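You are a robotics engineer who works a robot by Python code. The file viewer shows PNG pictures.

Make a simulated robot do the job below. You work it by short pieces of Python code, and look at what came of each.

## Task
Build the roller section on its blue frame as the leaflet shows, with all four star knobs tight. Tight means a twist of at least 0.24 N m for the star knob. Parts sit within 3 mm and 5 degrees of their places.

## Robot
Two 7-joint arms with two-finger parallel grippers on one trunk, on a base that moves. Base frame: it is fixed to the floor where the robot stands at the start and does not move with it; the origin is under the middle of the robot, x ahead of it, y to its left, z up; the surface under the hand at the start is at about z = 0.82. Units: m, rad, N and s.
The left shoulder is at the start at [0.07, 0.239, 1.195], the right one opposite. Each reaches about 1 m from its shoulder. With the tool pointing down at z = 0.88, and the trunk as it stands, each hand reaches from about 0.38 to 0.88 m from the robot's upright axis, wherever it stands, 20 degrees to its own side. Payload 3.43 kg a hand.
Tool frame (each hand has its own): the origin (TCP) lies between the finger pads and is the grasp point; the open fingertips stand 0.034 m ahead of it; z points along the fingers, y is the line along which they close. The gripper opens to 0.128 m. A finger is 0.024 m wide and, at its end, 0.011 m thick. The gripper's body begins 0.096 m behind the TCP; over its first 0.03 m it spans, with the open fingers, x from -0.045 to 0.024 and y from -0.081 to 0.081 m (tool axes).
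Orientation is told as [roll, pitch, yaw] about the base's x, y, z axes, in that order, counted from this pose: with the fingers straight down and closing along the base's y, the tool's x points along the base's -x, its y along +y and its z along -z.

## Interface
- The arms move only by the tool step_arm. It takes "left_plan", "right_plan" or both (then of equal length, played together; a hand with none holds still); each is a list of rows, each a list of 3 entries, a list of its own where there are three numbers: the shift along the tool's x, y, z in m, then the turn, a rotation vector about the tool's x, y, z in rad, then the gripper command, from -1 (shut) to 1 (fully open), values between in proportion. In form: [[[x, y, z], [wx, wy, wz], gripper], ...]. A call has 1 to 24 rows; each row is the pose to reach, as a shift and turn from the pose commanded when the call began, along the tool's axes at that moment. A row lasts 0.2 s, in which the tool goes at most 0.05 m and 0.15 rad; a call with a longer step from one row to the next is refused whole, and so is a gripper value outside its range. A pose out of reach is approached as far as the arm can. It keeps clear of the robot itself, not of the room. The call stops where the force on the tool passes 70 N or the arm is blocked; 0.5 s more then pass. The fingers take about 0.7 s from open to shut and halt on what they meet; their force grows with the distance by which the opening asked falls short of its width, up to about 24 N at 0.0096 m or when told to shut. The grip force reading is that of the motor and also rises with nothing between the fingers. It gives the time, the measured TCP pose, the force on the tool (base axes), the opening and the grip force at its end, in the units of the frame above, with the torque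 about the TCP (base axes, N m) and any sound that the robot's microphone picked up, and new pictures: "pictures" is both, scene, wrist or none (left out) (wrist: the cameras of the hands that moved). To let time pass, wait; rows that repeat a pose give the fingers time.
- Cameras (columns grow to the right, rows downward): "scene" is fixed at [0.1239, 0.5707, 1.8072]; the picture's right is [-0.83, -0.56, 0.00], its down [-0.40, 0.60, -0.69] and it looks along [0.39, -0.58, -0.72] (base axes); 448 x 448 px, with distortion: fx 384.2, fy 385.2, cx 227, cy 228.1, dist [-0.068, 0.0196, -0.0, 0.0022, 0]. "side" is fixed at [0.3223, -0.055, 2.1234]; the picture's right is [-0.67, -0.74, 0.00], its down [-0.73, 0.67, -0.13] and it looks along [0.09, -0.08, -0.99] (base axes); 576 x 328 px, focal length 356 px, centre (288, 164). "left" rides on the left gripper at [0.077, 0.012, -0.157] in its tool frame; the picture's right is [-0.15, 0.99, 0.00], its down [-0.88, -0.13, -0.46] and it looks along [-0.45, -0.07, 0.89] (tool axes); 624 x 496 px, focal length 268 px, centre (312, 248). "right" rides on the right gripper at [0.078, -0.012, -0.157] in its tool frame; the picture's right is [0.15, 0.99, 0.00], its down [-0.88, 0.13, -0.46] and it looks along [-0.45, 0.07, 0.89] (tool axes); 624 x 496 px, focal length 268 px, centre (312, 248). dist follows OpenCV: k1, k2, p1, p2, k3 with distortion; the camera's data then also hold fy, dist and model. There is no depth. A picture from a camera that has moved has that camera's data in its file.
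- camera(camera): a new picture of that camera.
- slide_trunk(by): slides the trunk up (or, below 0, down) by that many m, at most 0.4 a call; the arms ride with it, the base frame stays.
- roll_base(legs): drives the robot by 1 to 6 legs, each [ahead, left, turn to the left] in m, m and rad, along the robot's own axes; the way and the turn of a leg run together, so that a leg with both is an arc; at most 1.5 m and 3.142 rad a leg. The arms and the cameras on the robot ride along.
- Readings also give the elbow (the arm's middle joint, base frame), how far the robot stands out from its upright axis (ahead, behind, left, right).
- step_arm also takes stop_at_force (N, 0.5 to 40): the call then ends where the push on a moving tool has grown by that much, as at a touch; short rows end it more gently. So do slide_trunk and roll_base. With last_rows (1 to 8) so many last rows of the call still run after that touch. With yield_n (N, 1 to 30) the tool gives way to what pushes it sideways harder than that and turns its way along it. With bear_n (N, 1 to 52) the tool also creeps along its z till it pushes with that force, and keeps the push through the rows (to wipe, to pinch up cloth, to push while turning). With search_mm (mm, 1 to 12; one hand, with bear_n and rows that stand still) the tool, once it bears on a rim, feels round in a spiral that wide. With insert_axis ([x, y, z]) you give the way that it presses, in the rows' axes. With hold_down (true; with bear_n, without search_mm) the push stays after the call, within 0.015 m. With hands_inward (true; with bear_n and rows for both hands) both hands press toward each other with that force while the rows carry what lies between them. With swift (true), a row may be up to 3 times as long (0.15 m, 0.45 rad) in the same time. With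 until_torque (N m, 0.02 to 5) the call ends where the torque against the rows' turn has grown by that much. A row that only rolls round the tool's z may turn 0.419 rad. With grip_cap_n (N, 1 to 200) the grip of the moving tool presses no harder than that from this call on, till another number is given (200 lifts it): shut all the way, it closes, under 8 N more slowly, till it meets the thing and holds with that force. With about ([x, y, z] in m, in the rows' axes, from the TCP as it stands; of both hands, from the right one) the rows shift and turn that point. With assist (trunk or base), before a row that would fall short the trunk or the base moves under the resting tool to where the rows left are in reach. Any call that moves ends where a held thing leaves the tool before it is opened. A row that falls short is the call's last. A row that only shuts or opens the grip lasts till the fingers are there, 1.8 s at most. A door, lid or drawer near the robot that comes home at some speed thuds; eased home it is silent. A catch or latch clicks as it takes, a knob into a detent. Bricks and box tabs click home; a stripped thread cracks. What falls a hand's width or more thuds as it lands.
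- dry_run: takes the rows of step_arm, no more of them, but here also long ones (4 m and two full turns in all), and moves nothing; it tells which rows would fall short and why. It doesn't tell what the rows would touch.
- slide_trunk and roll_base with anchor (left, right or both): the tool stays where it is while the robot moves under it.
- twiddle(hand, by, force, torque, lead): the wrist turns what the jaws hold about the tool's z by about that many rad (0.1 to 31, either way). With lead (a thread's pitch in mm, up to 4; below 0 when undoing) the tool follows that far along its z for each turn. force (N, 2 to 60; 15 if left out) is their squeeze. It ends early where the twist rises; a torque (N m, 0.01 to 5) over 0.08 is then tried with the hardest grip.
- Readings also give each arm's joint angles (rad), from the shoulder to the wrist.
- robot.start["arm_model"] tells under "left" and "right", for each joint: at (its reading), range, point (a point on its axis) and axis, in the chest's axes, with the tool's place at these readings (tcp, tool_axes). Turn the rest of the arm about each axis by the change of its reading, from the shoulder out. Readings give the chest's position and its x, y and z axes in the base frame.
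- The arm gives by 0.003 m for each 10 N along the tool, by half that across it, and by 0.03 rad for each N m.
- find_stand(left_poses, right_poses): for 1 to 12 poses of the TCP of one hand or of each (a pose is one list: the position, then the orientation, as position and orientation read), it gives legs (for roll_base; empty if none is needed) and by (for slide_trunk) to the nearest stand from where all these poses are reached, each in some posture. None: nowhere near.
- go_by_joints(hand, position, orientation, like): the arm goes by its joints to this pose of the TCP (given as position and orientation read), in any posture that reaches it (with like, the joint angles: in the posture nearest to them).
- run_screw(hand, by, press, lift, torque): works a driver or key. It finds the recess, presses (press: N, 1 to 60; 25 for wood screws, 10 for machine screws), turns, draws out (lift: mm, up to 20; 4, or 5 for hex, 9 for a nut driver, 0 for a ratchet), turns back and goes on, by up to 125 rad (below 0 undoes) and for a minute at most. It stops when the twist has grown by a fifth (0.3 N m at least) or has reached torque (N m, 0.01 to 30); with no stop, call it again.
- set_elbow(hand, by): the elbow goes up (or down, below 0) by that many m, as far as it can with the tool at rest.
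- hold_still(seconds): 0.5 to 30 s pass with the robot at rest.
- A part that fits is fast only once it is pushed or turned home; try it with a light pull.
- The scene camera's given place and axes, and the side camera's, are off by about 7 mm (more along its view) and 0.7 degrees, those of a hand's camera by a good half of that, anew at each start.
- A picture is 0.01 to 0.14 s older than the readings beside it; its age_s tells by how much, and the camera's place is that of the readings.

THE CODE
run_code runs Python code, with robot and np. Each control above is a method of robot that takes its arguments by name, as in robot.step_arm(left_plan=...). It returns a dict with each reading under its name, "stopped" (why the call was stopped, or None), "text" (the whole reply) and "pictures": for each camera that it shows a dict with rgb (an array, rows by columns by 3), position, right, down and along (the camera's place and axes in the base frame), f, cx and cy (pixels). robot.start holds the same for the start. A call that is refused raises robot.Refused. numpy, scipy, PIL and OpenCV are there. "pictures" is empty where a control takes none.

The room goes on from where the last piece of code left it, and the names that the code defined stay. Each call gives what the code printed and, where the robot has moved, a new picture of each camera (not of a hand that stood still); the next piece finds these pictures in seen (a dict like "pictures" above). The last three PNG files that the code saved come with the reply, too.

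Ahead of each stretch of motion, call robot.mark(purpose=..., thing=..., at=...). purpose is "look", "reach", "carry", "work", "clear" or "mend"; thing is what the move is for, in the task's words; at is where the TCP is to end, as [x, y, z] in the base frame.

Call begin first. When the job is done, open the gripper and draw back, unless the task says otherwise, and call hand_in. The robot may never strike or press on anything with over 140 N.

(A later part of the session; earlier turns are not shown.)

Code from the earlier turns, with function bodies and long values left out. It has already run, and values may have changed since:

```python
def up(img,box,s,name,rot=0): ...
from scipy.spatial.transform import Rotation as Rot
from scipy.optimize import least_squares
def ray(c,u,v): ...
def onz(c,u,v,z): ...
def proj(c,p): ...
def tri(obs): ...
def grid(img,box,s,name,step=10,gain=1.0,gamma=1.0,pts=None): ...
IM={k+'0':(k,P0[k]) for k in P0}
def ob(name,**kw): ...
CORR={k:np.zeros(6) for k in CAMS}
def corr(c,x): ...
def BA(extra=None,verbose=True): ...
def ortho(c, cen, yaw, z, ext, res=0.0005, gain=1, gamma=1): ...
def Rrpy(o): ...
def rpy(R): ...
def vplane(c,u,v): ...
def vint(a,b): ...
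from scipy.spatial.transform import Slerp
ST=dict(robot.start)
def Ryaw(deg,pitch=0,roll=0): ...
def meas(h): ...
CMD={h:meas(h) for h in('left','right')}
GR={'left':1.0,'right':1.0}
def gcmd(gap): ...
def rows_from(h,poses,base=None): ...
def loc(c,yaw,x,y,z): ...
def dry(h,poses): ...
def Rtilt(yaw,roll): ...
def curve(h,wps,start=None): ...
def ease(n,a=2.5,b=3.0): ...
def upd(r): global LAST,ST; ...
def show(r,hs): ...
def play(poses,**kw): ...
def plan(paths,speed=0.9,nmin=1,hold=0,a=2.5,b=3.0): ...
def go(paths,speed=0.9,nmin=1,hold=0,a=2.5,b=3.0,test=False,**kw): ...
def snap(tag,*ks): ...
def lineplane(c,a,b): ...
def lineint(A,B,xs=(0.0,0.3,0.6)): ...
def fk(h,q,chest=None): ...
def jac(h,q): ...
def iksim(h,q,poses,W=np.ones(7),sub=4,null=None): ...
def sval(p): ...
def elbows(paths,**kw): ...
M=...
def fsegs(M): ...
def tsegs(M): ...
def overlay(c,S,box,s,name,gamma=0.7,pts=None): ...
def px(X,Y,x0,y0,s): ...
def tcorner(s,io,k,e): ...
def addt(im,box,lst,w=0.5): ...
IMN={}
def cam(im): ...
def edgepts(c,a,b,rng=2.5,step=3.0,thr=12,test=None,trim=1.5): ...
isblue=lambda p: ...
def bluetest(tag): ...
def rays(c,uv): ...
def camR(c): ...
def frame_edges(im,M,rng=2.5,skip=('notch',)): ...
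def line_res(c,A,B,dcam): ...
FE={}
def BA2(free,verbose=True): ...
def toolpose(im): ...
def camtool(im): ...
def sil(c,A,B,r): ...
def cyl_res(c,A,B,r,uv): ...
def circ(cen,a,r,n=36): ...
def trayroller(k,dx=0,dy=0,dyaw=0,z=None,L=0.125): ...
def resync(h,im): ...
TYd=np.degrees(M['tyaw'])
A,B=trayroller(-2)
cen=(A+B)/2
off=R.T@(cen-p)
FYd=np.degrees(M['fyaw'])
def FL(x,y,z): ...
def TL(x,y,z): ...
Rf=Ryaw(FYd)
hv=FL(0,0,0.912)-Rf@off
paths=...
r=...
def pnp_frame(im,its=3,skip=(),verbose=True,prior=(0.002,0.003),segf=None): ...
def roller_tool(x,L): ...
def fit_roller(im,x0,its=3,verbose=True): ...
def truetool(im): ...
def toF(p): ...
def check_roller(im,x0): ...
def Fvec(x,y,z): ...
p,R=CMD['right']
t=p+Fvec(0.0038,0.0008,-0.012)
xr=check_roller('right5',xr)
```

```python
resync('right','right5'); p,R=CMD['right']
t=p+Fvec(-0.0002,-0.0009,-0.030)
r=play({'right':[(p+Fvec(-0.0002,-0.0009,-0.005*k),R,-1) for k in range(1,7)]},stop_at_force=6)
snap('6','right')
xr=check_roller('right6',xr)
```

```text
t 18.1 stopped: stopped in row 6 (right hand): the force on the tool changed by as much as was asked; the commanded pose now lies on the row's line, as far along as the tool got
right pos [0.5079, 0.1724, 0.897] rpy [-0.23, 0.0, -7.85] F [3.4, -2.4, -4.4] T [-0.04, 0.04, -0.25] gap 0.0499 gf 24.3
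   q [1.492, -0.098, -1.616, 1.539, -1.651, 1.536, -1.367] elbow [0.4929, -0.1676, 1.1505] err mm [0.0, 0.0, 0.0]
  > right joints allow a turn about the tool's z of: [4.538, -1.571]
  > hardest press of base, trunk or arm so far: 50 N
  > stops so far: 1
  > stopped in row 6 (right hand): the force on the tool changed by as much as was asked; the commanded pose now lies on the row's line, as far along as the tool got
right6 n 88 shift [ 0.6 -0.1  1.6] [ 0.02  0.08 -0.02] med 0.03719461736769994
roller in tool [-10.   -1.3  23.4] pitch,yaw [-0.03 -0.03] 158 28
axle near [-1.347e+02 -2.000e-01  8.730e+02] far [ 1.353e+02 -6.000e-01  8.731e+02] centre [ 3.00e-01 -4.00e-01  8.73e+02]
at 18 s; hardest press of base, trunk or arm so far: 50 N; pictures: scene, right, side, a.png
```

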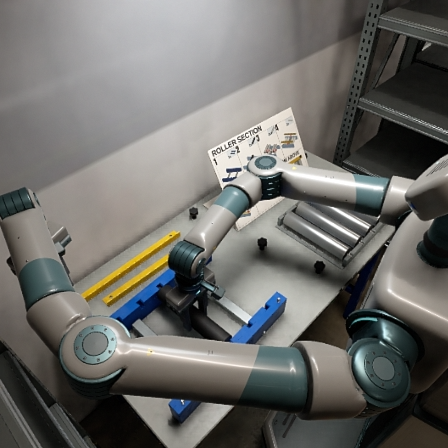

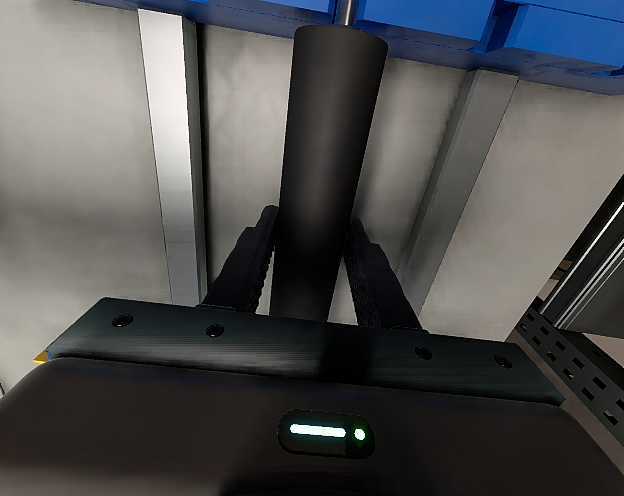

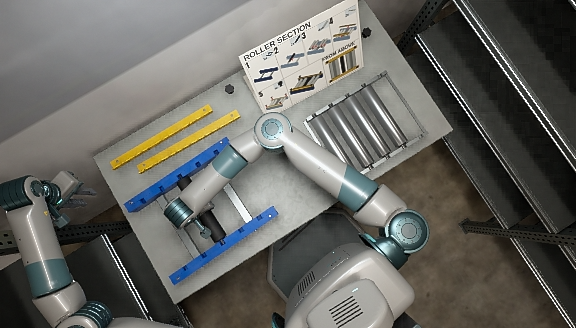

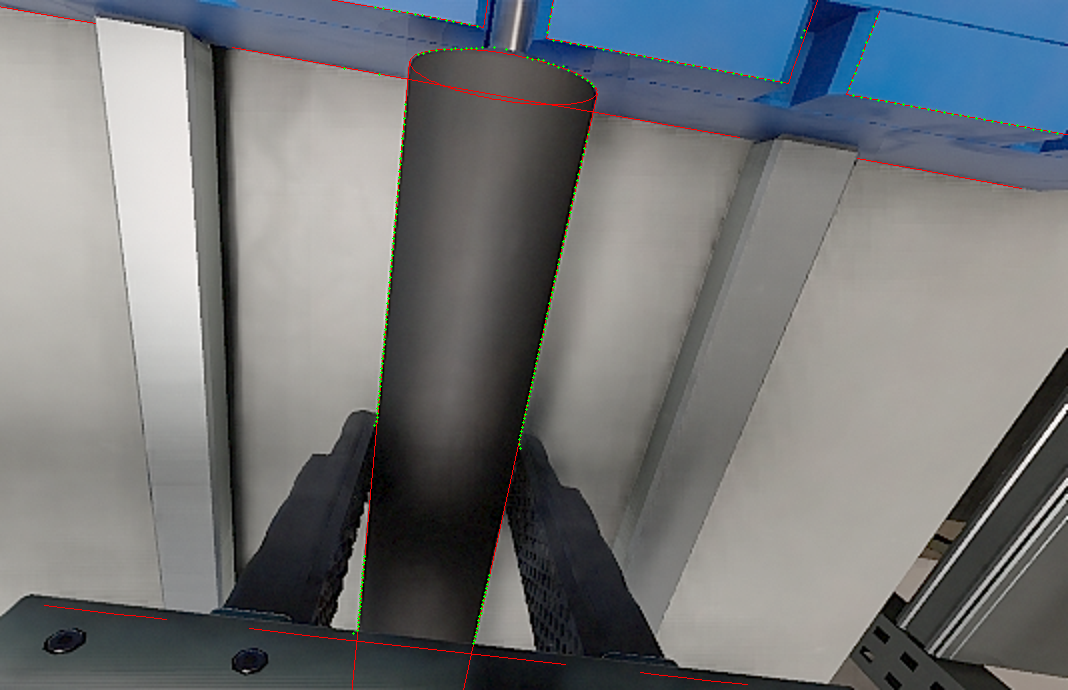

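```python
c=cam('right6'); o,d=ray(c,481,51); n=Fvec(1,0,0); p0=FL(-M['fin'],0,0); print('notch floor',toF(o+d*((p0-o)@n)/(d@n)))
GO=gcmd(0.062); Rt=Ryaw(TYd)
YB=-0.0013   # the fingers' middle along the tool's y, as the camera sees it
def release_to_tray(k,tag,up=None):
    p,R=CMD['right']
    robot.mark(purpose='clear',thing='roller',at=(p+[0,0,0.07]).tolist())
    play({'right':[(p,R,GO)]})
    hv=TL(-0.009,k*M['tp']-YB,0.918)
    zt=-R[:,2]
    mid=(p+hv)/2; mid[2]=0.985
    dirn=(hv-p)*[1,1,0];dirn/=np.linalg.norm(dirn)
    paths={'right':[(p+zt*0.05,R,GO),(p+zt*0.08+dirn*0.05,R,GO),(mid,Ryaw(-9),GO),(hv+[0,0,0.035]-dirn*0.04,Rt,GO),(hv,Rt,GO)]}
    r=go(paths,test=True)
    if 'every row' not in r['text']: return
    robot.mark(purpose='reach',thing='steel roller',at=TL(-0.009,k*M['tp'],0.867).tolist())
    go(paths,speed=0.95)
    snap(tag,'right'); p,R=toolpose('right'+tag)
    print('off mm',np.round((p-hv)*1000,1),np.round(np.degrees(rpy(R)),2))
    c=cam('right'+tag);S=tsegs(M)
    for j in range(-1,k+1):
        A,B=trayroller(j,L=0.1225); S+=sil(c,A,B,M['rr'])+circ(A,B-A,M['rr'])
    overlay(c,S,(90,0,624,345),2,'a.png',gamma=0.6)
resync('right','right6')
release_to_tray(2,'7')
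```

```text
notch floor [-0.12835234  0.07598782  0.87203306]
t 19.1 stopped: None
right pos [0.5079, 0.1707, 0.8965] rpy [-0.57, 0.11, -7.85] F [-0.3, -0.7, -0.9] T [-0.01, -0.01, -0.01] gap 0.062 gf 0.0
   q [1.492, -0.099, -1.616, 1.534, -1.649, 1.538, -1.37] elbow [0.4908, -0.1692, 1.153] err mm [0.8, -0.8, -1.5]
  > right joints allow a turn about the tool's z of: [4.538, -1.571]
  > hardest press of base, trunk or arm so far: 50 N
  > stops so far: 1
16 rows every row is in reach
t 23.6 stopped: None
right pos [0.3688, -0.3264, 0.9179] rpy [0.34, 0.4, -9.91] F [0.7, 0.1, 0.0] T [-0.02, 0.0, 0.01] gap 0.062 gf 0.0
   q [1.386, 1.251, -1.508, 2.512, -1.691, 1.548, -1.71] elbow [0.229, -0.6371, 1.1632] err mm [4.3, -1.9, -0.1]
  > right joints allow a turn about the tool's z of: [4.712, -1.222]
  > hardest press of base, trunk or arm so far: 50 N
  > stops so far: 1
off mm [ 4.5 -0.6 -0. ] [  0.34   0.39 -10.05]
at 24 s; hardest press of base, trunk or arm so far: 50 N; pictures: scene, right, side, a.png
```

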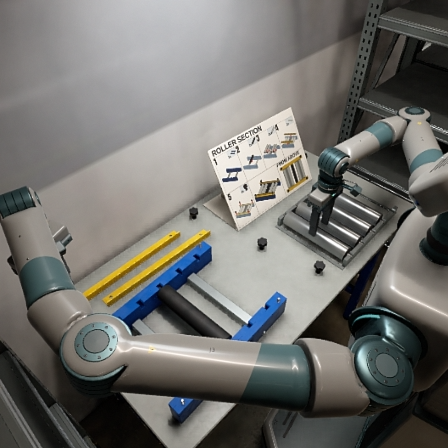

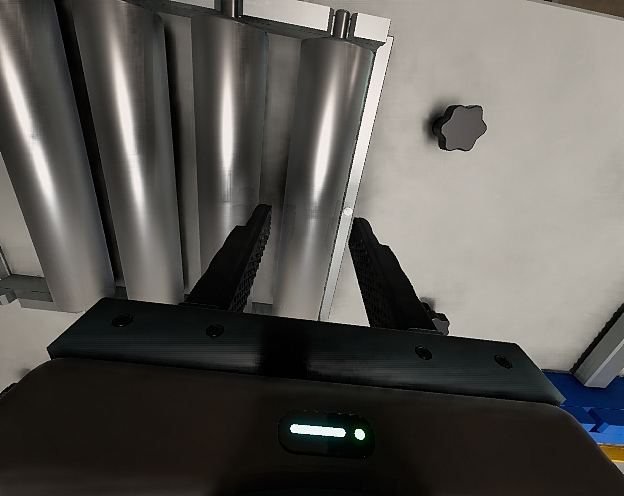

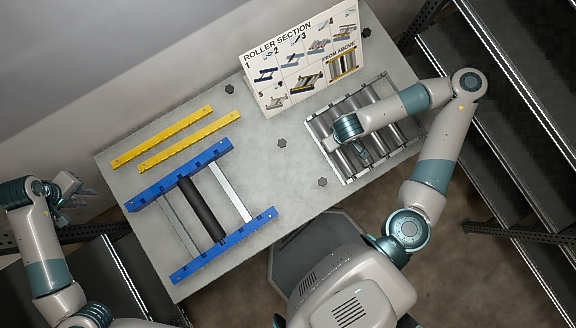

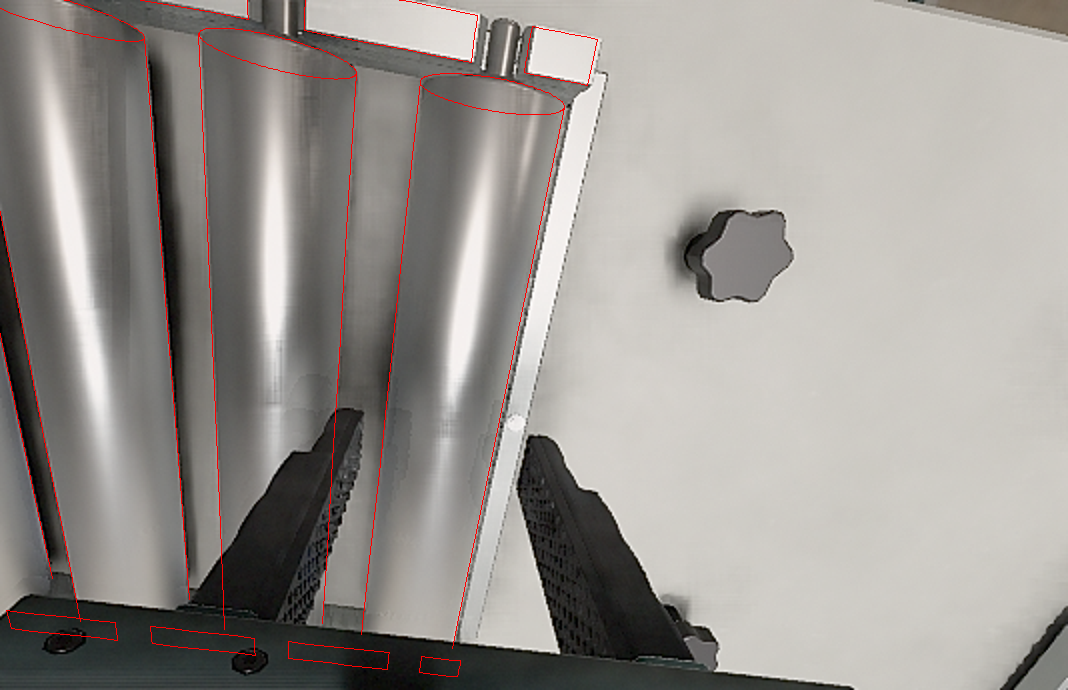

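```python
def pick_roller(k,tag):
    resync('right','right'+tag)
    g=TL(-0.009,k*M['tp']-YB,0.867)
    paths={'right':[(g+[0,0,0.025],Rt,GO),(g,Rt,GO)]}
    r=go(paths,nmin=4,test=True)
    if 'every row' not in r['text']: return False
    r=go(paths,nmin=4)
    if r['stopped']: return False
    play({'right':[(g,Rt,-1)]})
    snap(tag+'g','right'); resync('right','right'+tag+'g'); p,R=CMD['right']
    A,B=trayroller(k); off=R.T@((A+B)/2-p); print('roller in tool',np.round(off*1000,1))
    return off
def carry_roller(off,j,tag,roll=0,bias=(0.003,0,0.003)):
    global xr
    p,R=CMD['right']; off=off.copy(); off[1]=YB
    Rf=Rtilt(FYd,roll)
    hv=FL(0,j*M['fp'],0.906)-Rf@off+np.array(bias)
    dirn=(hv-p)*[1,1,0];dirn/=np.linalg.norm(dirn)
    mid=(p+hv)/2; mid[2]=1.0; mid[0]+=0.01
    paths={'right':[(p+[0,0,0.055],R,-1),(p+[0.02,0,0.11]+dirn*0.04,R,-1),(mid,Rtilt(-9,roll/2),-1),(hv+[0,0,0.045]-dirn*0.04,Rf,-1),(hv,Rf,-1)]}
    r=go(paths,test=True)
    if 'every row' not in r['text']: return False
    robot.mark(purpose='carry',thing='steel roller',at=(FL(0,j*M['fp'],0.875)-Rf@off).tolist())
    r=go(paths,speed=0.95,a=3,b=3)
    snap(tag,'right'); xr=check_roller('right'+tag,np.array([*off,0,0]))
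    return True
off=pick_roller(2,'7')
if off is not False and 0.046<ST['right_finger_gap']<0.052: carry_roller(off,2,'8',roll=12)
```

```text
4 rows every row is in reach
t 24.8 stopped: None
right pos [0.3648, -0.3236, 0.8653] rpy [-0.29, 0.11, -9.97] F [0.5, 0.0, -0.5] T [0.0, -0.01, -0.01] gap 0.062 gf 0.0
   q [1.265, 1.234, -1.566, 2.494, -1.861, 1.484, -1.696] elbow [0.2314, -0.6335, 1.1448] err mm [0.3, 0.9, -1.7]
  > right joints allow a turn about the tool's z of: [4.712, -1.222]
  > hardest press of base, trunk or arm so far: 50 N
  > stops so far: 1
t 25.9 stopped: None
right pos [0.3649, -0.3235, 0.8651] rpy [-0.29, 0.11, -9.97] F [-1.0, -0.5, -0.2] T [-0.03, 0.0, 0.0] gap 0.0499 gf 24.3
   q [1.264, 1.232, -1.564, 2.494, -1.862, 1.485, -1.695] elbow [0.2314, -0.6335, 1.1448] err mm [0.4, 1.0, -1.9]
  > right joints allow a turn about the tool's z of: [4.712, -1.222]
  > hardest press of base, trunk or arm so far: 50 N
  > stops so far: 1
roller in tool [-9.  -1.1 20.1]
20 rows every row is in reach
t 27.0 stopped: None
right pos [0.369, -0.3234, 0.9218] rpy [-0.11, 0.29, -10.03] F [-0.6, -0.4, -5.0] T [0.0, 0.04, 0.01] gap 0.0499 gf 23.8
   q [1.374, 1.239, -1.47, 2.52, -1.676, 1.574, -1.693] elbow [0.2351, -0.6338, 1.1663] err mm [-162.2, -640.4, -7.1]
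  > right hand out of reach, approached as far as the arm can: row 3 (row 3: joint 4 at its end (1 is at the shoulder); short by 0.01 m and 0.0 rad)
  > right joints allow a turn about the tool's z of: [4.712, -1.222]
  > hardest press of base, trunk or arm so far: 50 N
  > stops so far: 1
right8 n 14 shift [ 0.3  0.  -0.2] [-0.01  0.01 -0.03] med 0.1177746442974133
roller in tool [-8.9 -1.4 19.8] pitch,yaw [-0.11  0.45] 152 30
axle near [-207.1 -504.3  903.8] far [  62.6 -516.9  903.2] centre [ -72.3 -510.6  903.5]
at 27 s; hardest press of base, trunk or arm so far: 50 N; pictures: scene, right, side, a.png
```

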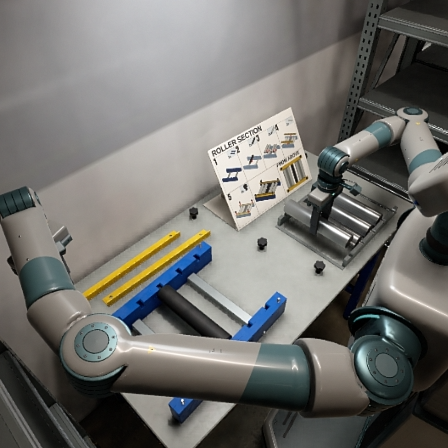

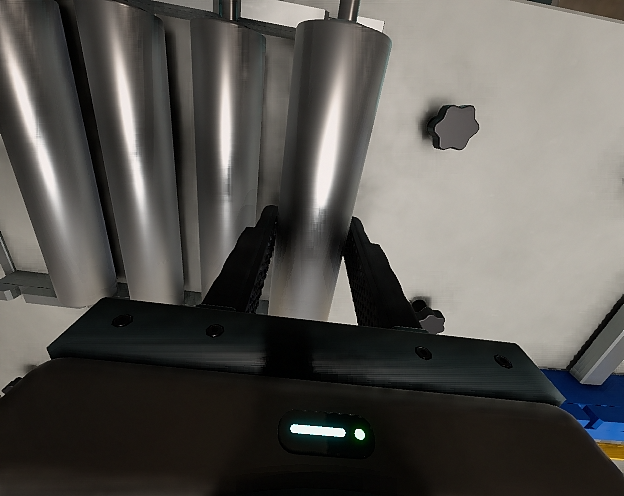

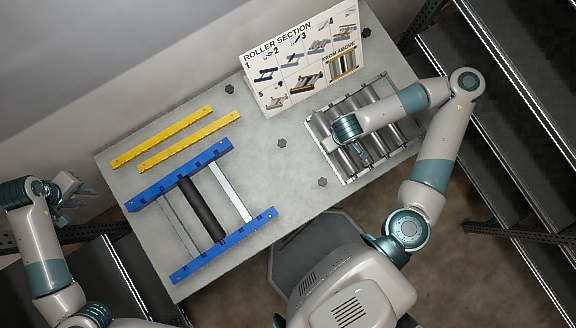

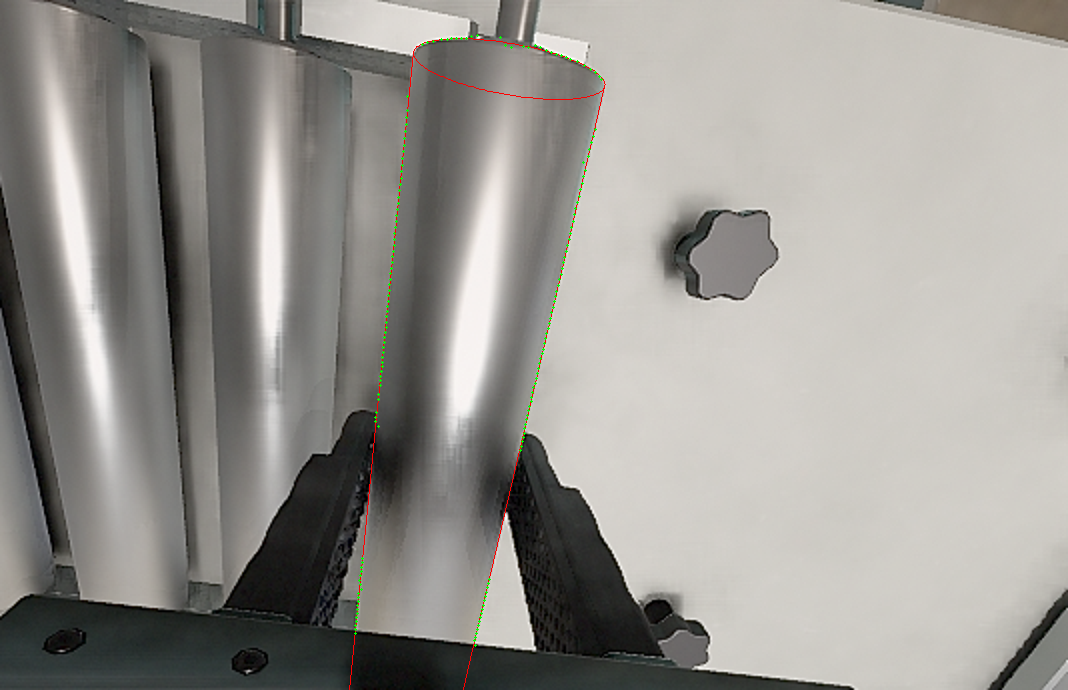

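```python
def play(poses,**kw):
    args={h+'_plan':rows_from(h,ps) for h,ps in poses.items()}
    r=robot.step_arm(**args,**kw); upd(r)
    if 'out of reach' in r['text'] and not r['stopped']: r['stopped']='short'
    for h,ps in poses.items():
        GR[h]=ps[-1][2]
        if r['stopped'] or any(k in kw for k in('bear_n','yield_n')): CMD[h]=meas(h)
        else: CMD[h]=(np.array(ps[-1][0],float),ps[-1][1])
    show(r,list(poses)); return r
resync('right','right8'); p,R=CMD['right']
off=xr[:3].copy()
Rf=Rtilt(FYd,12)@Rot.from_euler('z',-xr[4]).as_matrix()
hv=FL(0,2*M['fp'],0.906)-Rf@off+np.array([0.002,0,0.002])
dirn=(hv-p)*[1,1,0];dirn/=np.linalg.norm(dirn)
paths={'right':[(p+[0.035,0.025,0.04],R,-1),([0.465,0.0,1.0],Rtilt(-9,6),-1),(hv+[0,0,0.045]-dirn*0.04,Rf,-1),(hv,Rf,-1)]}
ps=elbows(paths); print([round(q[3],2) for q in iksim('right',ST['right_joint angles'],ps['right'])])
r=go(paths,test=True)
if 'every row' in r['text']:
    robot.mark(purpose='carry',thing='steel roller',at=(FL(0,2*M['fp'],0.875)-Rf@off).tolist())
    r=go(paths,speed=0.95,a=3,b=3)
    snap('9','right'); xr=check_roller('right9',xr)
```

```text
right elbow s [-0.577, -0.566, -0.537, -0.501, -0.462, -0.42, -0.376, -0.332, -0.29, -0.248, -0.208, -0.169, -0.13, -0.093, -0.056, -0.02, 0.006, 0.017, 0.021] end [ 0.459 -0.063  1.148] q [ 1.45 -0.35 -1.51  1.13 -1.72  1.41 -1.54]
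[np.float64(2.5), np.float64(2.46), np.float64(2.41), np.float64(2.38), np.float64(2.35), np.float64(2.31), np.float64(2.27), np.float64(2.21), np.float64(2.14), np.float64(2.05), np.float64(1.96), np.float64(1.86), np.float64(1.75), np.float64(1.62), np.float64(1.49), np.float64(1.34), np.float64(1.22), np.float64(1.16), np.float64(1.13)]
19 rows every row is in reach
t 31.3 stopped: None
right pos [0.5355, 0.3171, 0.9296] rpy [11.86, -0.46, -7.68] F [-2.5, 0.3, -5.1] T [-0.03, -0.12, -0.16] gap 0.0499 gf 24.1
   q [1.471, -0.347, -1.522, 1.145, -1.712, 1.398, -1.525] elbow [0.46, -0.0654, 1.1572] err mm [5.2, 0.1, 1.9]
  > right joints allow a turn about the tool's z of: [4.538, -1.396]
  > hardest press of base, trunk or arm so far: 50 N
  > stops so far: 1
right9 n 34 shift [1.6 0.5 1.5] [-0.05 -0.02 -0.01] med 0.044076999282402336
roller in tool [-8.9 -1.3 19.8] pitch,yaw [-1.29  0.36] 156 31
axle near [-128.5  154.6  905.6] far [141.4 153.  913.7] centre [  6.5 153.8 909.7]
at 31 s; hardest press of base, trunk or arm so far: 50 N; pictures: scene, right, side, a.png
```

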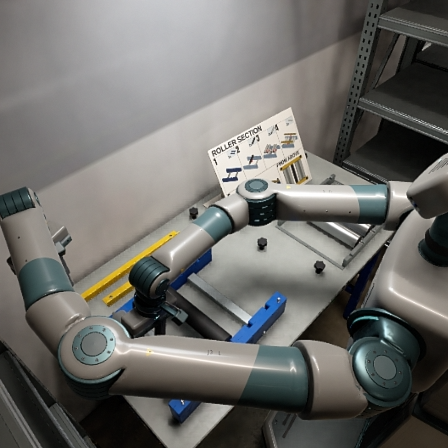

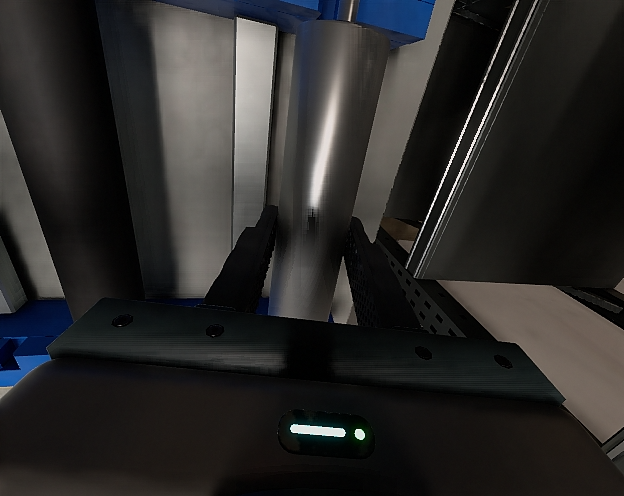

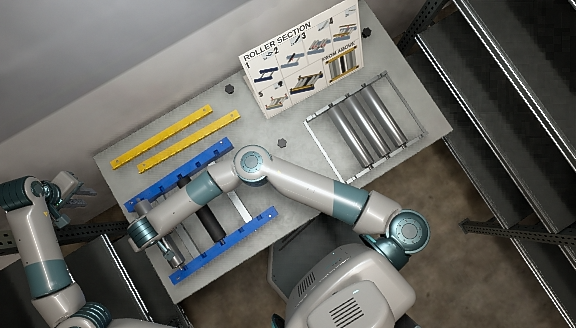

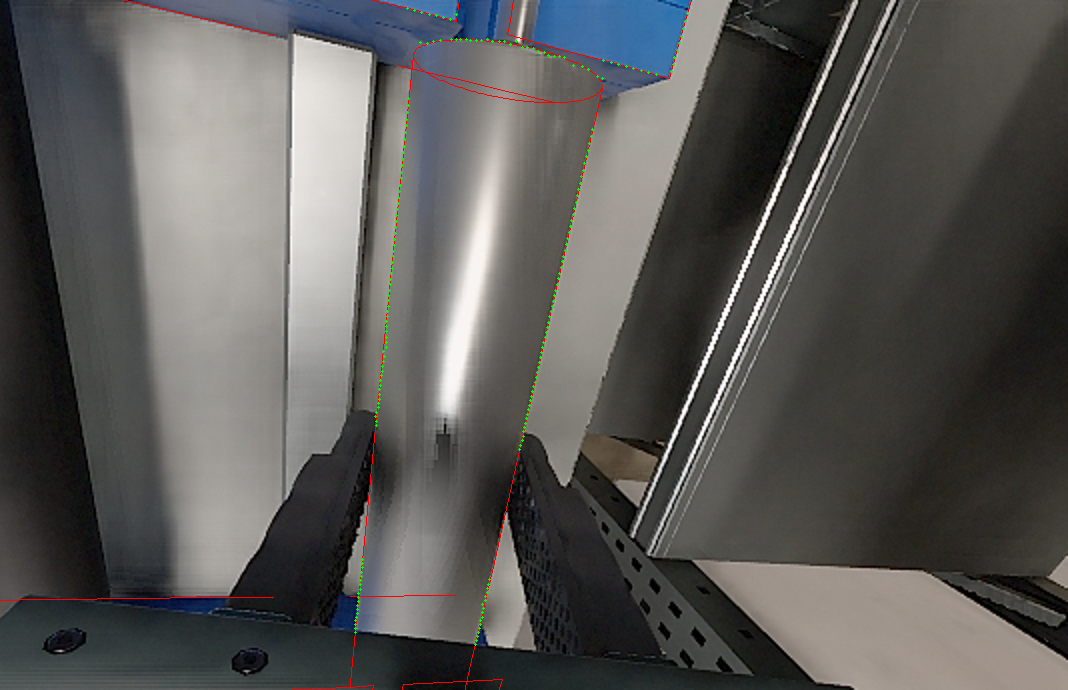

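```python
def align_target(im,x,j,z,level=True):
    # commanded tool pose (in camera-reading terms) that puts the roller at notch j, axis height z
    p,R=truetool(im); pr,Rr=toolpose(im)
    A,B=[p+R@v for v in roller_tool(x,0.135)]; cen=(A+B)/2; a=(B-A)/np.linalg.norm(B-A); b=Fvec(1,0,0)
    rv=np.cross(a,b); dR=Rot.from_rotvec(rv).as_matrix()
    p2=FL(0,j*M['fp'],z)+dR@(p-cen)
    return pr+(p2-p),dR@Rr
resync('right','right9'); p,R=CMD['right']
t,Rn=align_target('right9',xr,2,0.906)
robot.mark(purpose='carry',thing='steel roller',at=(t-[0,0,0.032]).tolist())
play({'right':[(p+(t-p)*[0.6,0.6,0]+[0,0,0.001],R,-1),(p+(t-p)*[1,1,0.3],Slerp([0,1],Rot.from_matrix([R,Rn]))(0.6).as_matrix(),-1),(t,Rn,-1)]})
snap('10','right'); xr=check_roller('right10',xr)
```

```text
t 33.1 stopped: None
right pos [0.5272, 0.3122, 0.9256] rpy [11.92, 1.6, -7.33] F [0.0, 0.5, -5.7] T [0.01, 0.04, 0.0] gap 0.0497 gf 24.2
   q [1.457, -0.33, -1.515, 1.169, -1.693, 1.401, -1.522] elbow [0.4646, -0.0695, 1.148] err mm [-0.2, -3.0, -0.8]
  > right joints allow a turn about the tool's z of: [4.538, -1.396]
  > hardest press of base, trunk or arm so far: 50 N
  > stops so far: 1
right10 n 51 shift [2.2 1.1 1.4] [-0.08 -0.01 -0.01] med 0.05237187291115607
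roller in tool [-9.1 -1.4 19.1] pitch,yaw [-1.61  0.31] 141 34
axle near [-134.6  148.4  905.7] far [135.4 147.7 906.1] centre [4.000e-01 1.480e+02 9.059e+02]
at 33 s; hardest press of base, trunk or arm so far: 50 N; pictures: scene, right, side, a.png
```

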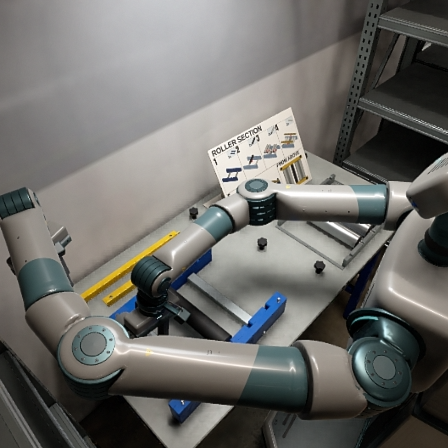

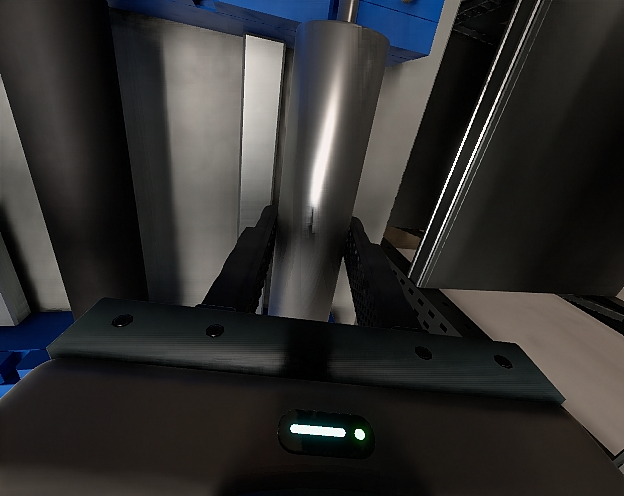

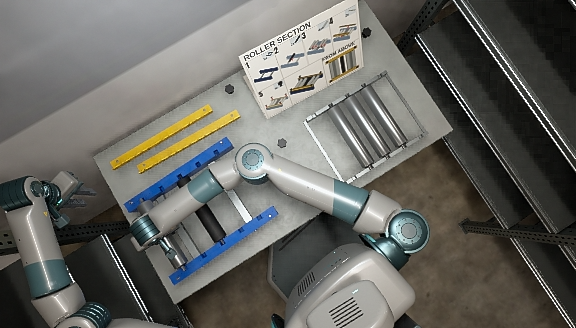

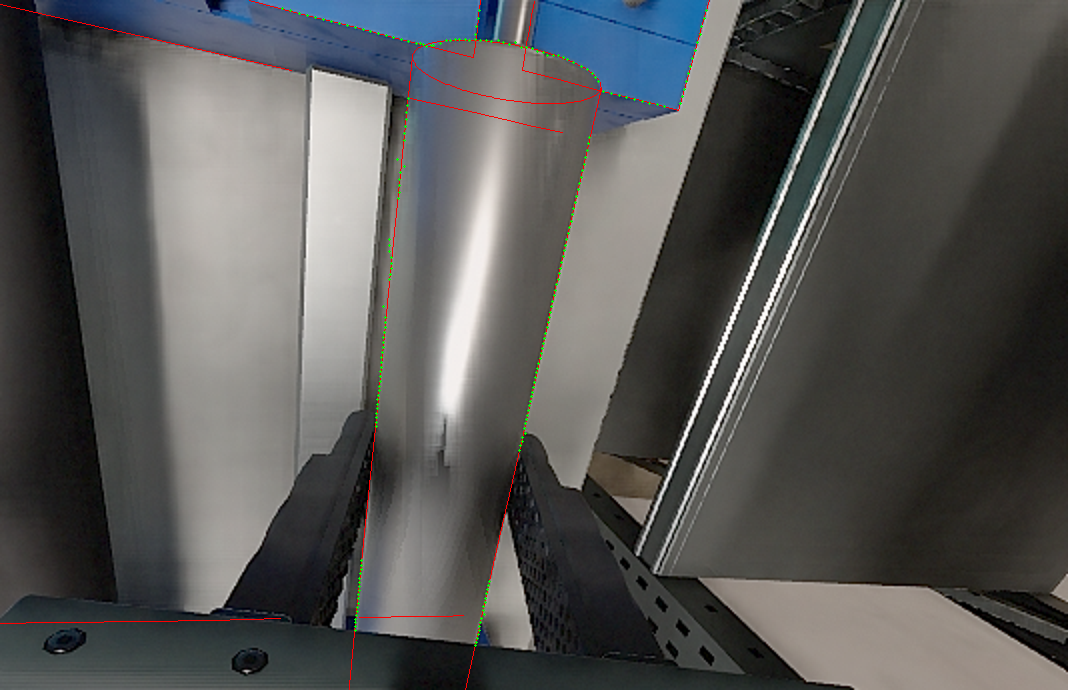

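```python
def seat_roller(tag,j,gain=0.7,tag2=None):
    global xr
    im='right'+tag; resync('right',im); p,R=CMD['right']
    t,Rn=align_target(im,xr,j,0.869)
    d=(t-p)*[gain,gain,1]; n=int(np.ceil(-d[2]/0.005))
    poses=[(p+d*[min(1,k/2),min(1,k/2),k/n],Rn,-1) for k in range(1,n+1)]
    r=play({'right':poses},stop_at_force=6)
    snap(tag+'s','right'); xr=check_roller(im+'s',xr); resync('right',im+'s')
seat_roller('10',2)
```

```text
t 35.5 stopped: stopped in row 8 (right hand): the force on the tool changed by as much as was asked; the commanded pose now lies on the row's line, as far along as the tool got
right pos [0.5282, 0.316, 0.8928] rpy [12.03, 1.38, -7.33] F [0.0, 1.9, -4.2] T [0.04, 0.05, 0.05] gap 0.0497 gf 23.8
   q [1.415, -0.335, -1.552, 1.152, -1.721, 1.361, -1.531] elbow [0.4586, -0.0688, 1.1337] err mm [0.0, 0.0, 0.0]
  > right joints allow a turn about the tool's z of: [4.538, -1.396]
  > hardest press of base, trunk or arm so far: 50 N
  > stops so far: 1
  > stopped in row 8 (right hand): the force on the tool changed by as much as was asked; the commanded pose now lies on the row's line, as far along as the tool got
right10s n 30 shift [-1.7  2.9 -3.7] [-0.01  0.01 -0.  ] med 0.03332090706793685
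roller in tool [-9.  -1.5 19.3] pitch,yaw [-1.47  0.32] 152 34
axle near [-134.4  146.2  879.6] far [135.6 145.3 879.5] centre [6.000e-01 1.458e+02 8.795e+02]
at 35 s; hardest press of base, trunk or arm so far: 50 N; pictures: scene, right, side, a.png
```

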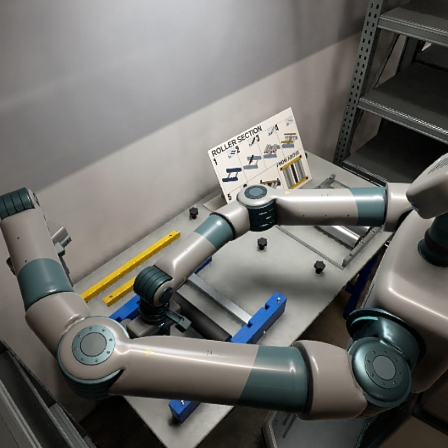

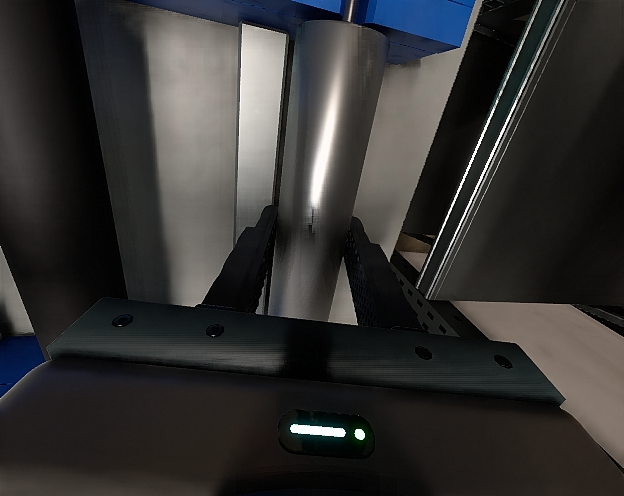

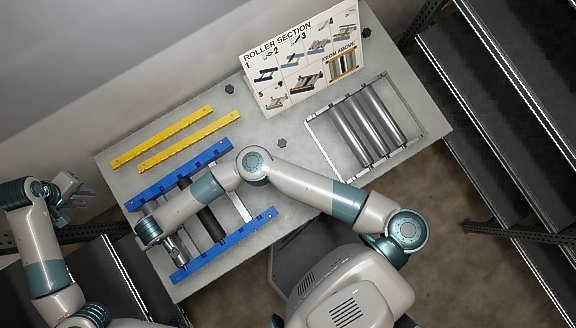

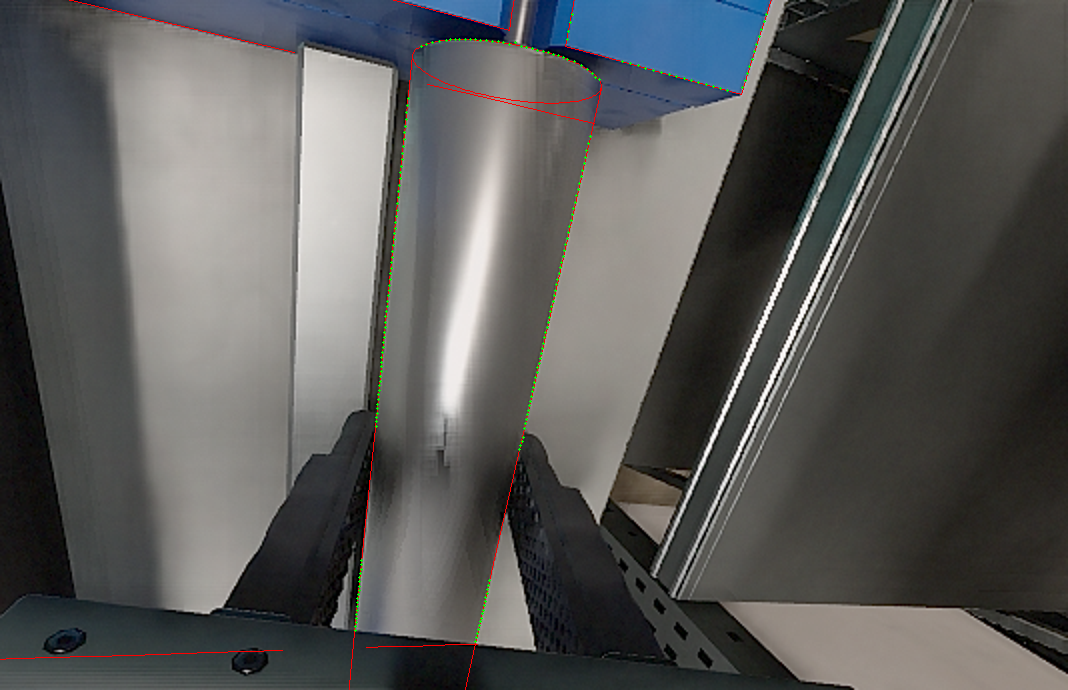

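```python
p,R=toolpose('right10s'); print('by reading',np.round(toF(p+R@xr[:3])*1000,1))
# refine the notch width from the earlier close pictures
for im in('right4','right5','right6'):
    FE[im]=frame_edges(im,M,skip=('zzz',))
S=fsegs(M)
for im in('right4','right5','right6'):
    c=cam(im); ids,uv=FE[im]
    ys=[toF(onz(c,u,v,M['fz']))[1] for i,(u,v) in zip(ids,uv) if S[i][2].startswith('notch')]
    print(im,np.round(np.array(ys)[::3]*1000,1))
release_to_tray(1,'11')
```

```text
by reading [-7.000e-01  1.482e+02  8.754e+02]
right4 [-67.6 -67.6  82.5  82.6 157.6 157.6 157.5]
right5 [  7.6  67.1  82.6  82.7 157.6 157.5 157.5]
right6 [-6.7  7.5 66.9 82.6 82.5 82.6]
t 36.2 stopped: None
right pos [0.528, 0.3158, 0.8925] rpy [11.92, 1.43, -7.28] F [-0.4, -0.4, 0.3] T [0.01, 0.01, 0.02] gap 0.0613 gf 0.0
   q [1.415, -0.337, -1.553, 1.148, -1.719, 1.363, -1.534] elbow [0.4597, -0.0677, 1.1305] err mm [0.2, 0.4, -2.2]
  > right joints allow a turn about the tool's z of: [4.538, -1.396]
  > hardest press of base, trunk or arm so far: 50 N
  > stops so far: 1
21 rows every row is in reach
t 41.4 stopped: None
right pos [0.3565, -0.397, 0.9156] rpy [0.06, 0.4, -9.85] F [0.1, -0.3, 0.5] T [0.01, 0.01, -0.02] gap 0.0613 gf 0.1
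   q [1.323, 1.457, -1.48, 2.461, -1.705, 1.497, -1.965] elbow [0.1451, -0.6614, 1.1796] err mm [5.0, -1.5, -2.4]
  > right joints allow a turn about the tool's z of: [4.887, -1.047]
  > hardest press of base, trunk or arm so far: 50 N
  > stops so far: 1
off mm [ 3.6 -1.4 -3.1] [ 0.02  0.45 -9.86]
at 41 s; hardest press of base, trunk or arm so far: 50 N; pictures: scene, right, side, a.png
```

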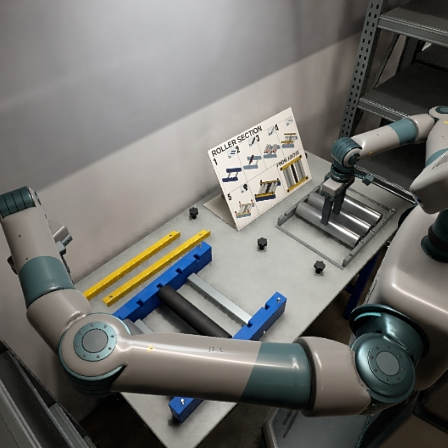

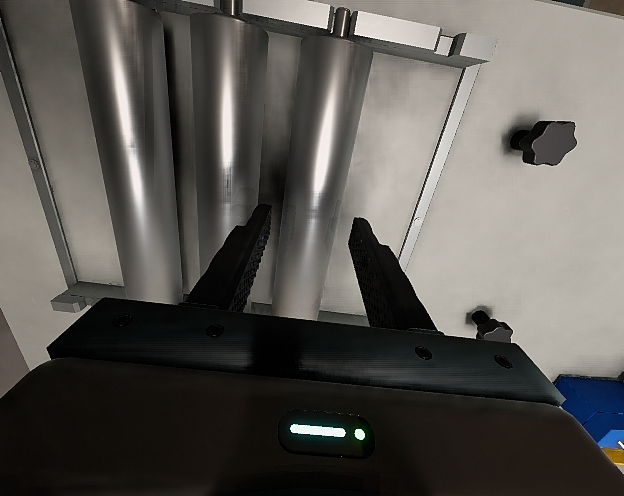

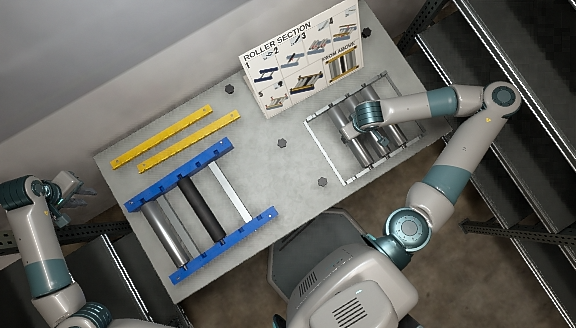

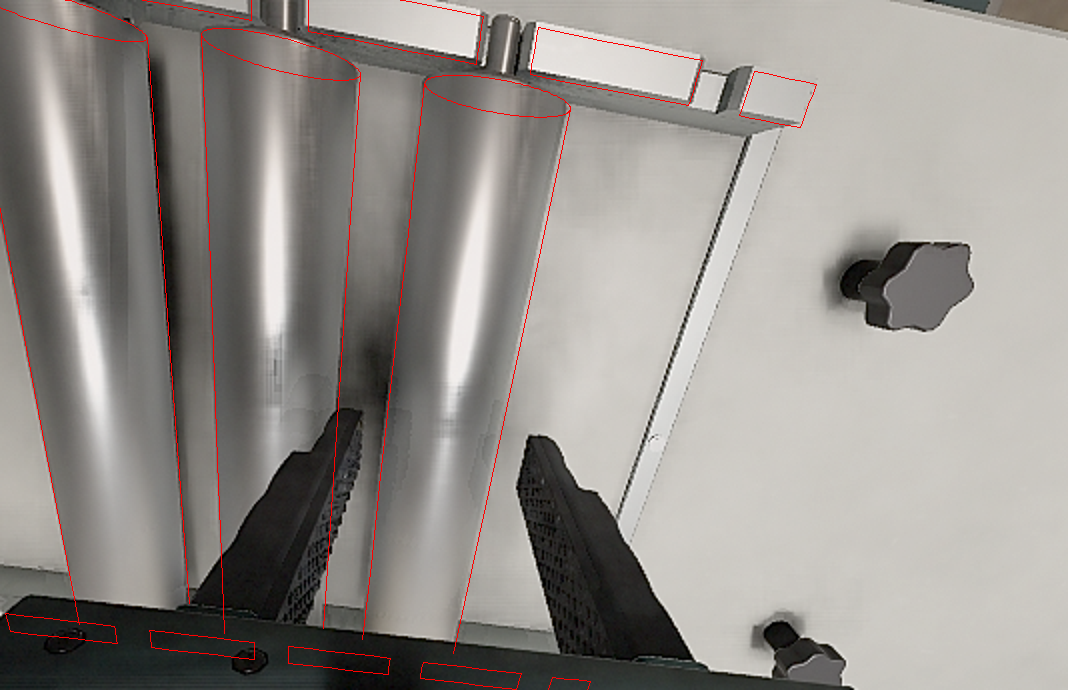

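```python
RC={'right':Rot.from_euler('z',0.3,degrees=True).as_matrix()@Rt,'left':CMD['left'][1].copy()}
def rows_from(h,poses,base=None):
    p0,Rb=base or CMD[h]; Rc=RC[h]
    return [[(Rc.T@(np.array(p)-p0)).tolist(),Rot.from_matrix(Rc.T@R@Rb.T@Rc).as_rotvec().tolist(),float(g)] for p,R,g in poses]
def play(poses,**kw):
    args={h+'_plan':rows_from(h,ps) for h,ps in poses.items()}
    r=robot.step_arm(**args,**kw); upd(r)
    if 'out of reach' in r['text'] and not r['stopped']: r['stopped']='short'
    for h,ps in poses.items():
        GR[h]=ps[-1][2]
        RC[h]=Rot.from_matrix(ps[-1][1]@CMD[h][1].T@RC[h]).as_matrix()
        if r['stopped'] or any(k in kw for k in('bear_n','yield_n')):
            CMD[h]=meas(h)
            if not(r['stopped'] and "row's line" in r['stopped']): RC[h]=CMD[h][1].copy()
        else: CMD[h]=(np.array(ps[-1][0],float),ps[-1][1])
    show(r,list(poses)); return r
def absolute(h): CMD[h]=(CMD[h][0],RC[h].copy())
def carry_roller(off,j,tag,roll=0,fwd=0.012):
    global xr
    absolute('right'); p,R=CMD['right']; off=off.copy(); off[1]=YB
    Rf=Rtilt(FYd,roll)
    hv=FL(0,j*M['fp'],0.922)-Rf@off
    dirn=(hv-p)*[1,1,0];dirn/=np.linalg.norm(dirn)
    mid=(p+hv)/2; mid[2]=1.0; mid[0]+=0.02
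    paths={'right':[(p+[0.001,0,0.03],R,-1),(p+[fwd*0.5,0,0.065],R,-1),(p+[fwd*2.5,0,0.11]+dirn*0.04,R,-1),(mid,Rtilt(-9,roll/2),-1),(hv+[0,0,0.035]-dirn*0.04,Rf,-1),(hv,Rf,-1)]}
    ps=plan(paths); q4=max(q[3] for q in iksim('right',ST['right_joint angles'],ps['right'])); print('q4 max',q4)
    r=go(paths,test=True)
    if 'every row' not in r['text'] or q4>2.5: return False
    robot.mark(purpose='carry',thing='steel roller',at=(FL(0,j*M['fp'],0.875)-Rf@off).tolist())
    r=go(paths,speed=0.95,a=3,b=3)
    snap(tag,'right'); xr=check_roller('right'+tag,np.array([*off,0,0]))
    p,R=toolpose('right'+tag); print('by reading',np.round(toF(p+R@xr[:3])*1000,1))
    return True
off=pick_roller(1,'11')
if off is not False and 0.046<ST['right_finger_gap']<0.052: carry_roller(off,1,'12')
```

```text
4 rows every row is in reach
t 42.6 stopped: None
right pos [0.3528, -0.394, 0.8703] rpy [0.0, -0.23, -10.37] F [-0.1, -0.2, 0.4] T [-0.01, 0.0, 0.0] gap 0.0613 gf 0.1
   q [1.218, 1.442, -1.539, 2.452, -1.854, 1.403, -1.93] elbow [0.1513, -0.664, 1.171] err mm [1.3, 1.5, 3.3]
  > right joints allow a turn about the tool's z of: [4.887, -1.047]
  > hardest press of base, trunk or arm so far: 50 N
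  > stops so far: 1
t 43.6 stopped: None
right pos [0.353, -0.3953, 0.8692] rpy [0.0, -0.23, -10.37] F [-2.0, -1.3, -0.1] T [-0.05, -0.09, -0.02] gap 0.0498 gf 24.5
   q [1.216, 1.442, -1.538, 2.45, -1.854, 1.403, -1.93] elbow [0.1513, -0.664, 1.171] err mm [1.5, 0.2, 2.2]
  > right joints allow a turn about the tool's z of: [4.887, -1.047]
  > hardest press of base, trunk or arm so far: 50 N
  > stops so far: 1
roller in tool [-8.8 -2.  24.3]
q4 max 2.462941970601602
20 rows every row is in reach
t 48.9 stopped: None
right pos [0.5181, 0.2453, 0.9451] rpy [-0.17, 0.23, -7.79] F [0.8, 0.3, -7.0] T [-0.03, 0.02, -0.02] gap 0.0498 gf 23.9
   q [1.52, -0.278, -1.531, 1.274, -1.634, 1.606, -1.461] elbow [0.4731, -0.0946, 1.1774] err mm [-0.7, -1.5, -1.2]
  > right joints allow a turn about the tool's z of: [4.538, -1.396]
  > hardest press of base, trunk or arm so far: 50 N
  > stops so far: 1
right12 n 77 shift [1.  0.4 1.2] [-0.    0.04 -0.14] med 0.06376848634413929
roller in tool [-8.6 -1.3 23. ] pitch,yaw [-0.35 -0.01] 152 31
axle near [-135.2   74.5  922.1] far [134.8  75.6 922.7] centre [-2.000e-01  7.510e+01  9.224e+02]
by reading [-9.000e-01  7.390e+01  9.233e+02]
at 49 s; hardest press of base, trunk or arm so far: 50 N; pictures: scene, right, side, a.png
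```

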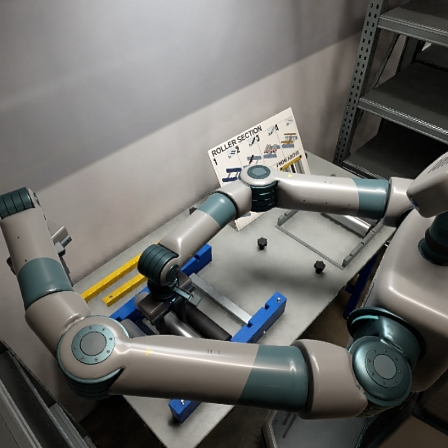

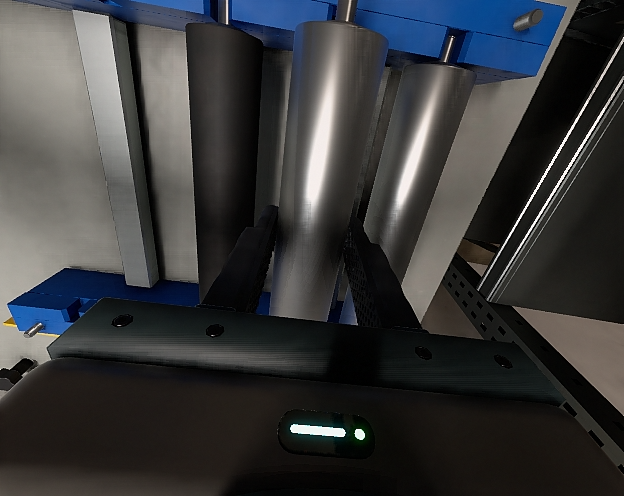

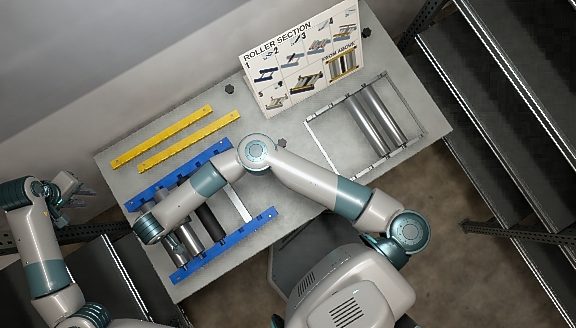

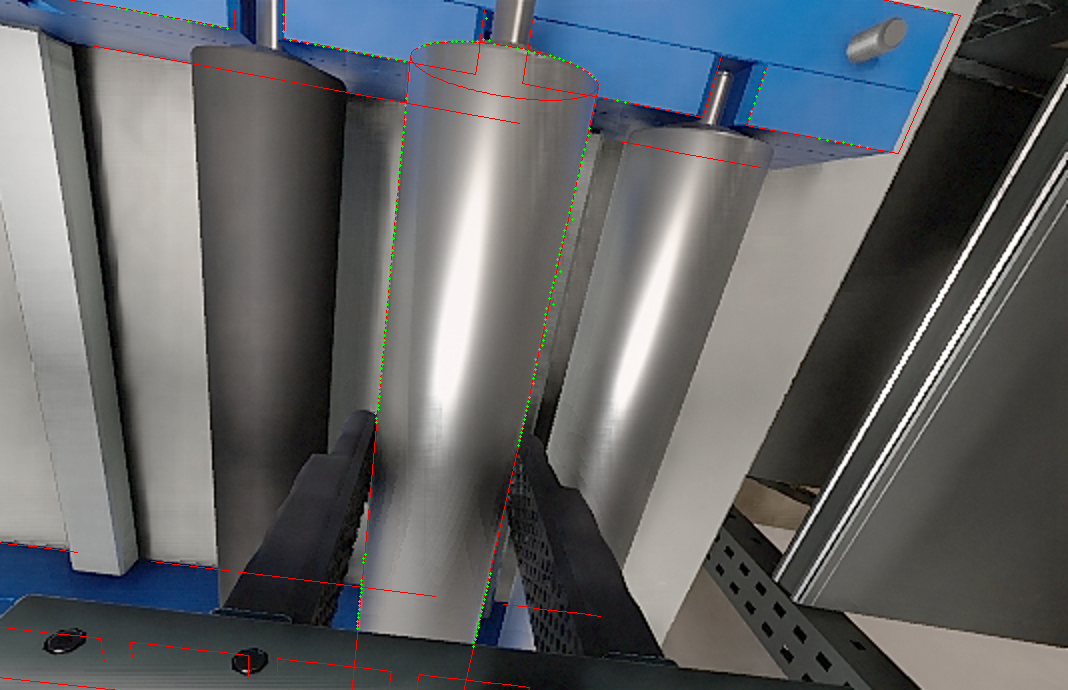

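```python
def seat_roller(tag,j,gain=0.7):
    global xr
    im='right'+tag; resync('right',im); p,R=CMD['right']
    t,Rn=align_target(im,xr,j,0.869)
    d=(t-p)*[gain,gain,1]; n=int(np.ceil(-d[2]/0.005))
    poses=[(p+d*[min(1,k/2),min(1,k/2),k/n],Rn,-1) for k in range(1,n+1)]
    r=play({'right':poses},stop_at_force=6)
    snap(tag+'s','right'); xr=check_roller(im+'s',xr); resync('right',im+'s')
    p,R=toolpose(im+'s'); q=toF(p+R@xr[:3]); print('by reading',np.round(q*1000,1)); return q[2]<0.8775
ok=seat_roller('12',1)
if ok: absolute('right'); release_to_tray(0,'13')
```

```text
t 51.3 stopped: stopped in row 9 (right hand): the force on the tool changed by as much as was asked; the commanded pose now lies on the row's line, as far along as the tool got
right pos [0.5183, 0.2465, 0.9111] rpy [-0.17, 0.29, -8.02] F [-0.5, -2.3, -7.4] T [-0.02, 0.07, -0.18] gap 0.0498 gf 24.9
   q [1.475, -0.279, -1.573, 1.26, -1.665, 1.567, -1.463] elbow [0.4713, -0.0914, 1.1565] err mm [0.0, 0.0, 0.0]
  > right joints allow a turn about the tool's z of: [4.538, -1.396]
  > hardest press of base, trunk or arm so far: 50 N
  > stops so far: 1
  > stopped in row 9 (right hand): the force on the tool changed by as much as was asked; the commanded pose now lies on the row's line, as far along as the tool got
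right12s n 59 shift [1.  0.4 1.5] [-0.02  0.09 -0.05] med 0.05713627161148051
roller in tool [-8.5 -1.3 23.5] pitch,yaw [-0.1  -0.04] 156 27
axle near [-135.    75.6  887.6] far [135.   74.7 887.2] centre [  0.   75.1 887.4]
by reading [ -0.9  73.7 888.5]
at 51 s; hardest press of base, trunk or arm so far: 50 N; pictures: scene, right, side, a.png
```

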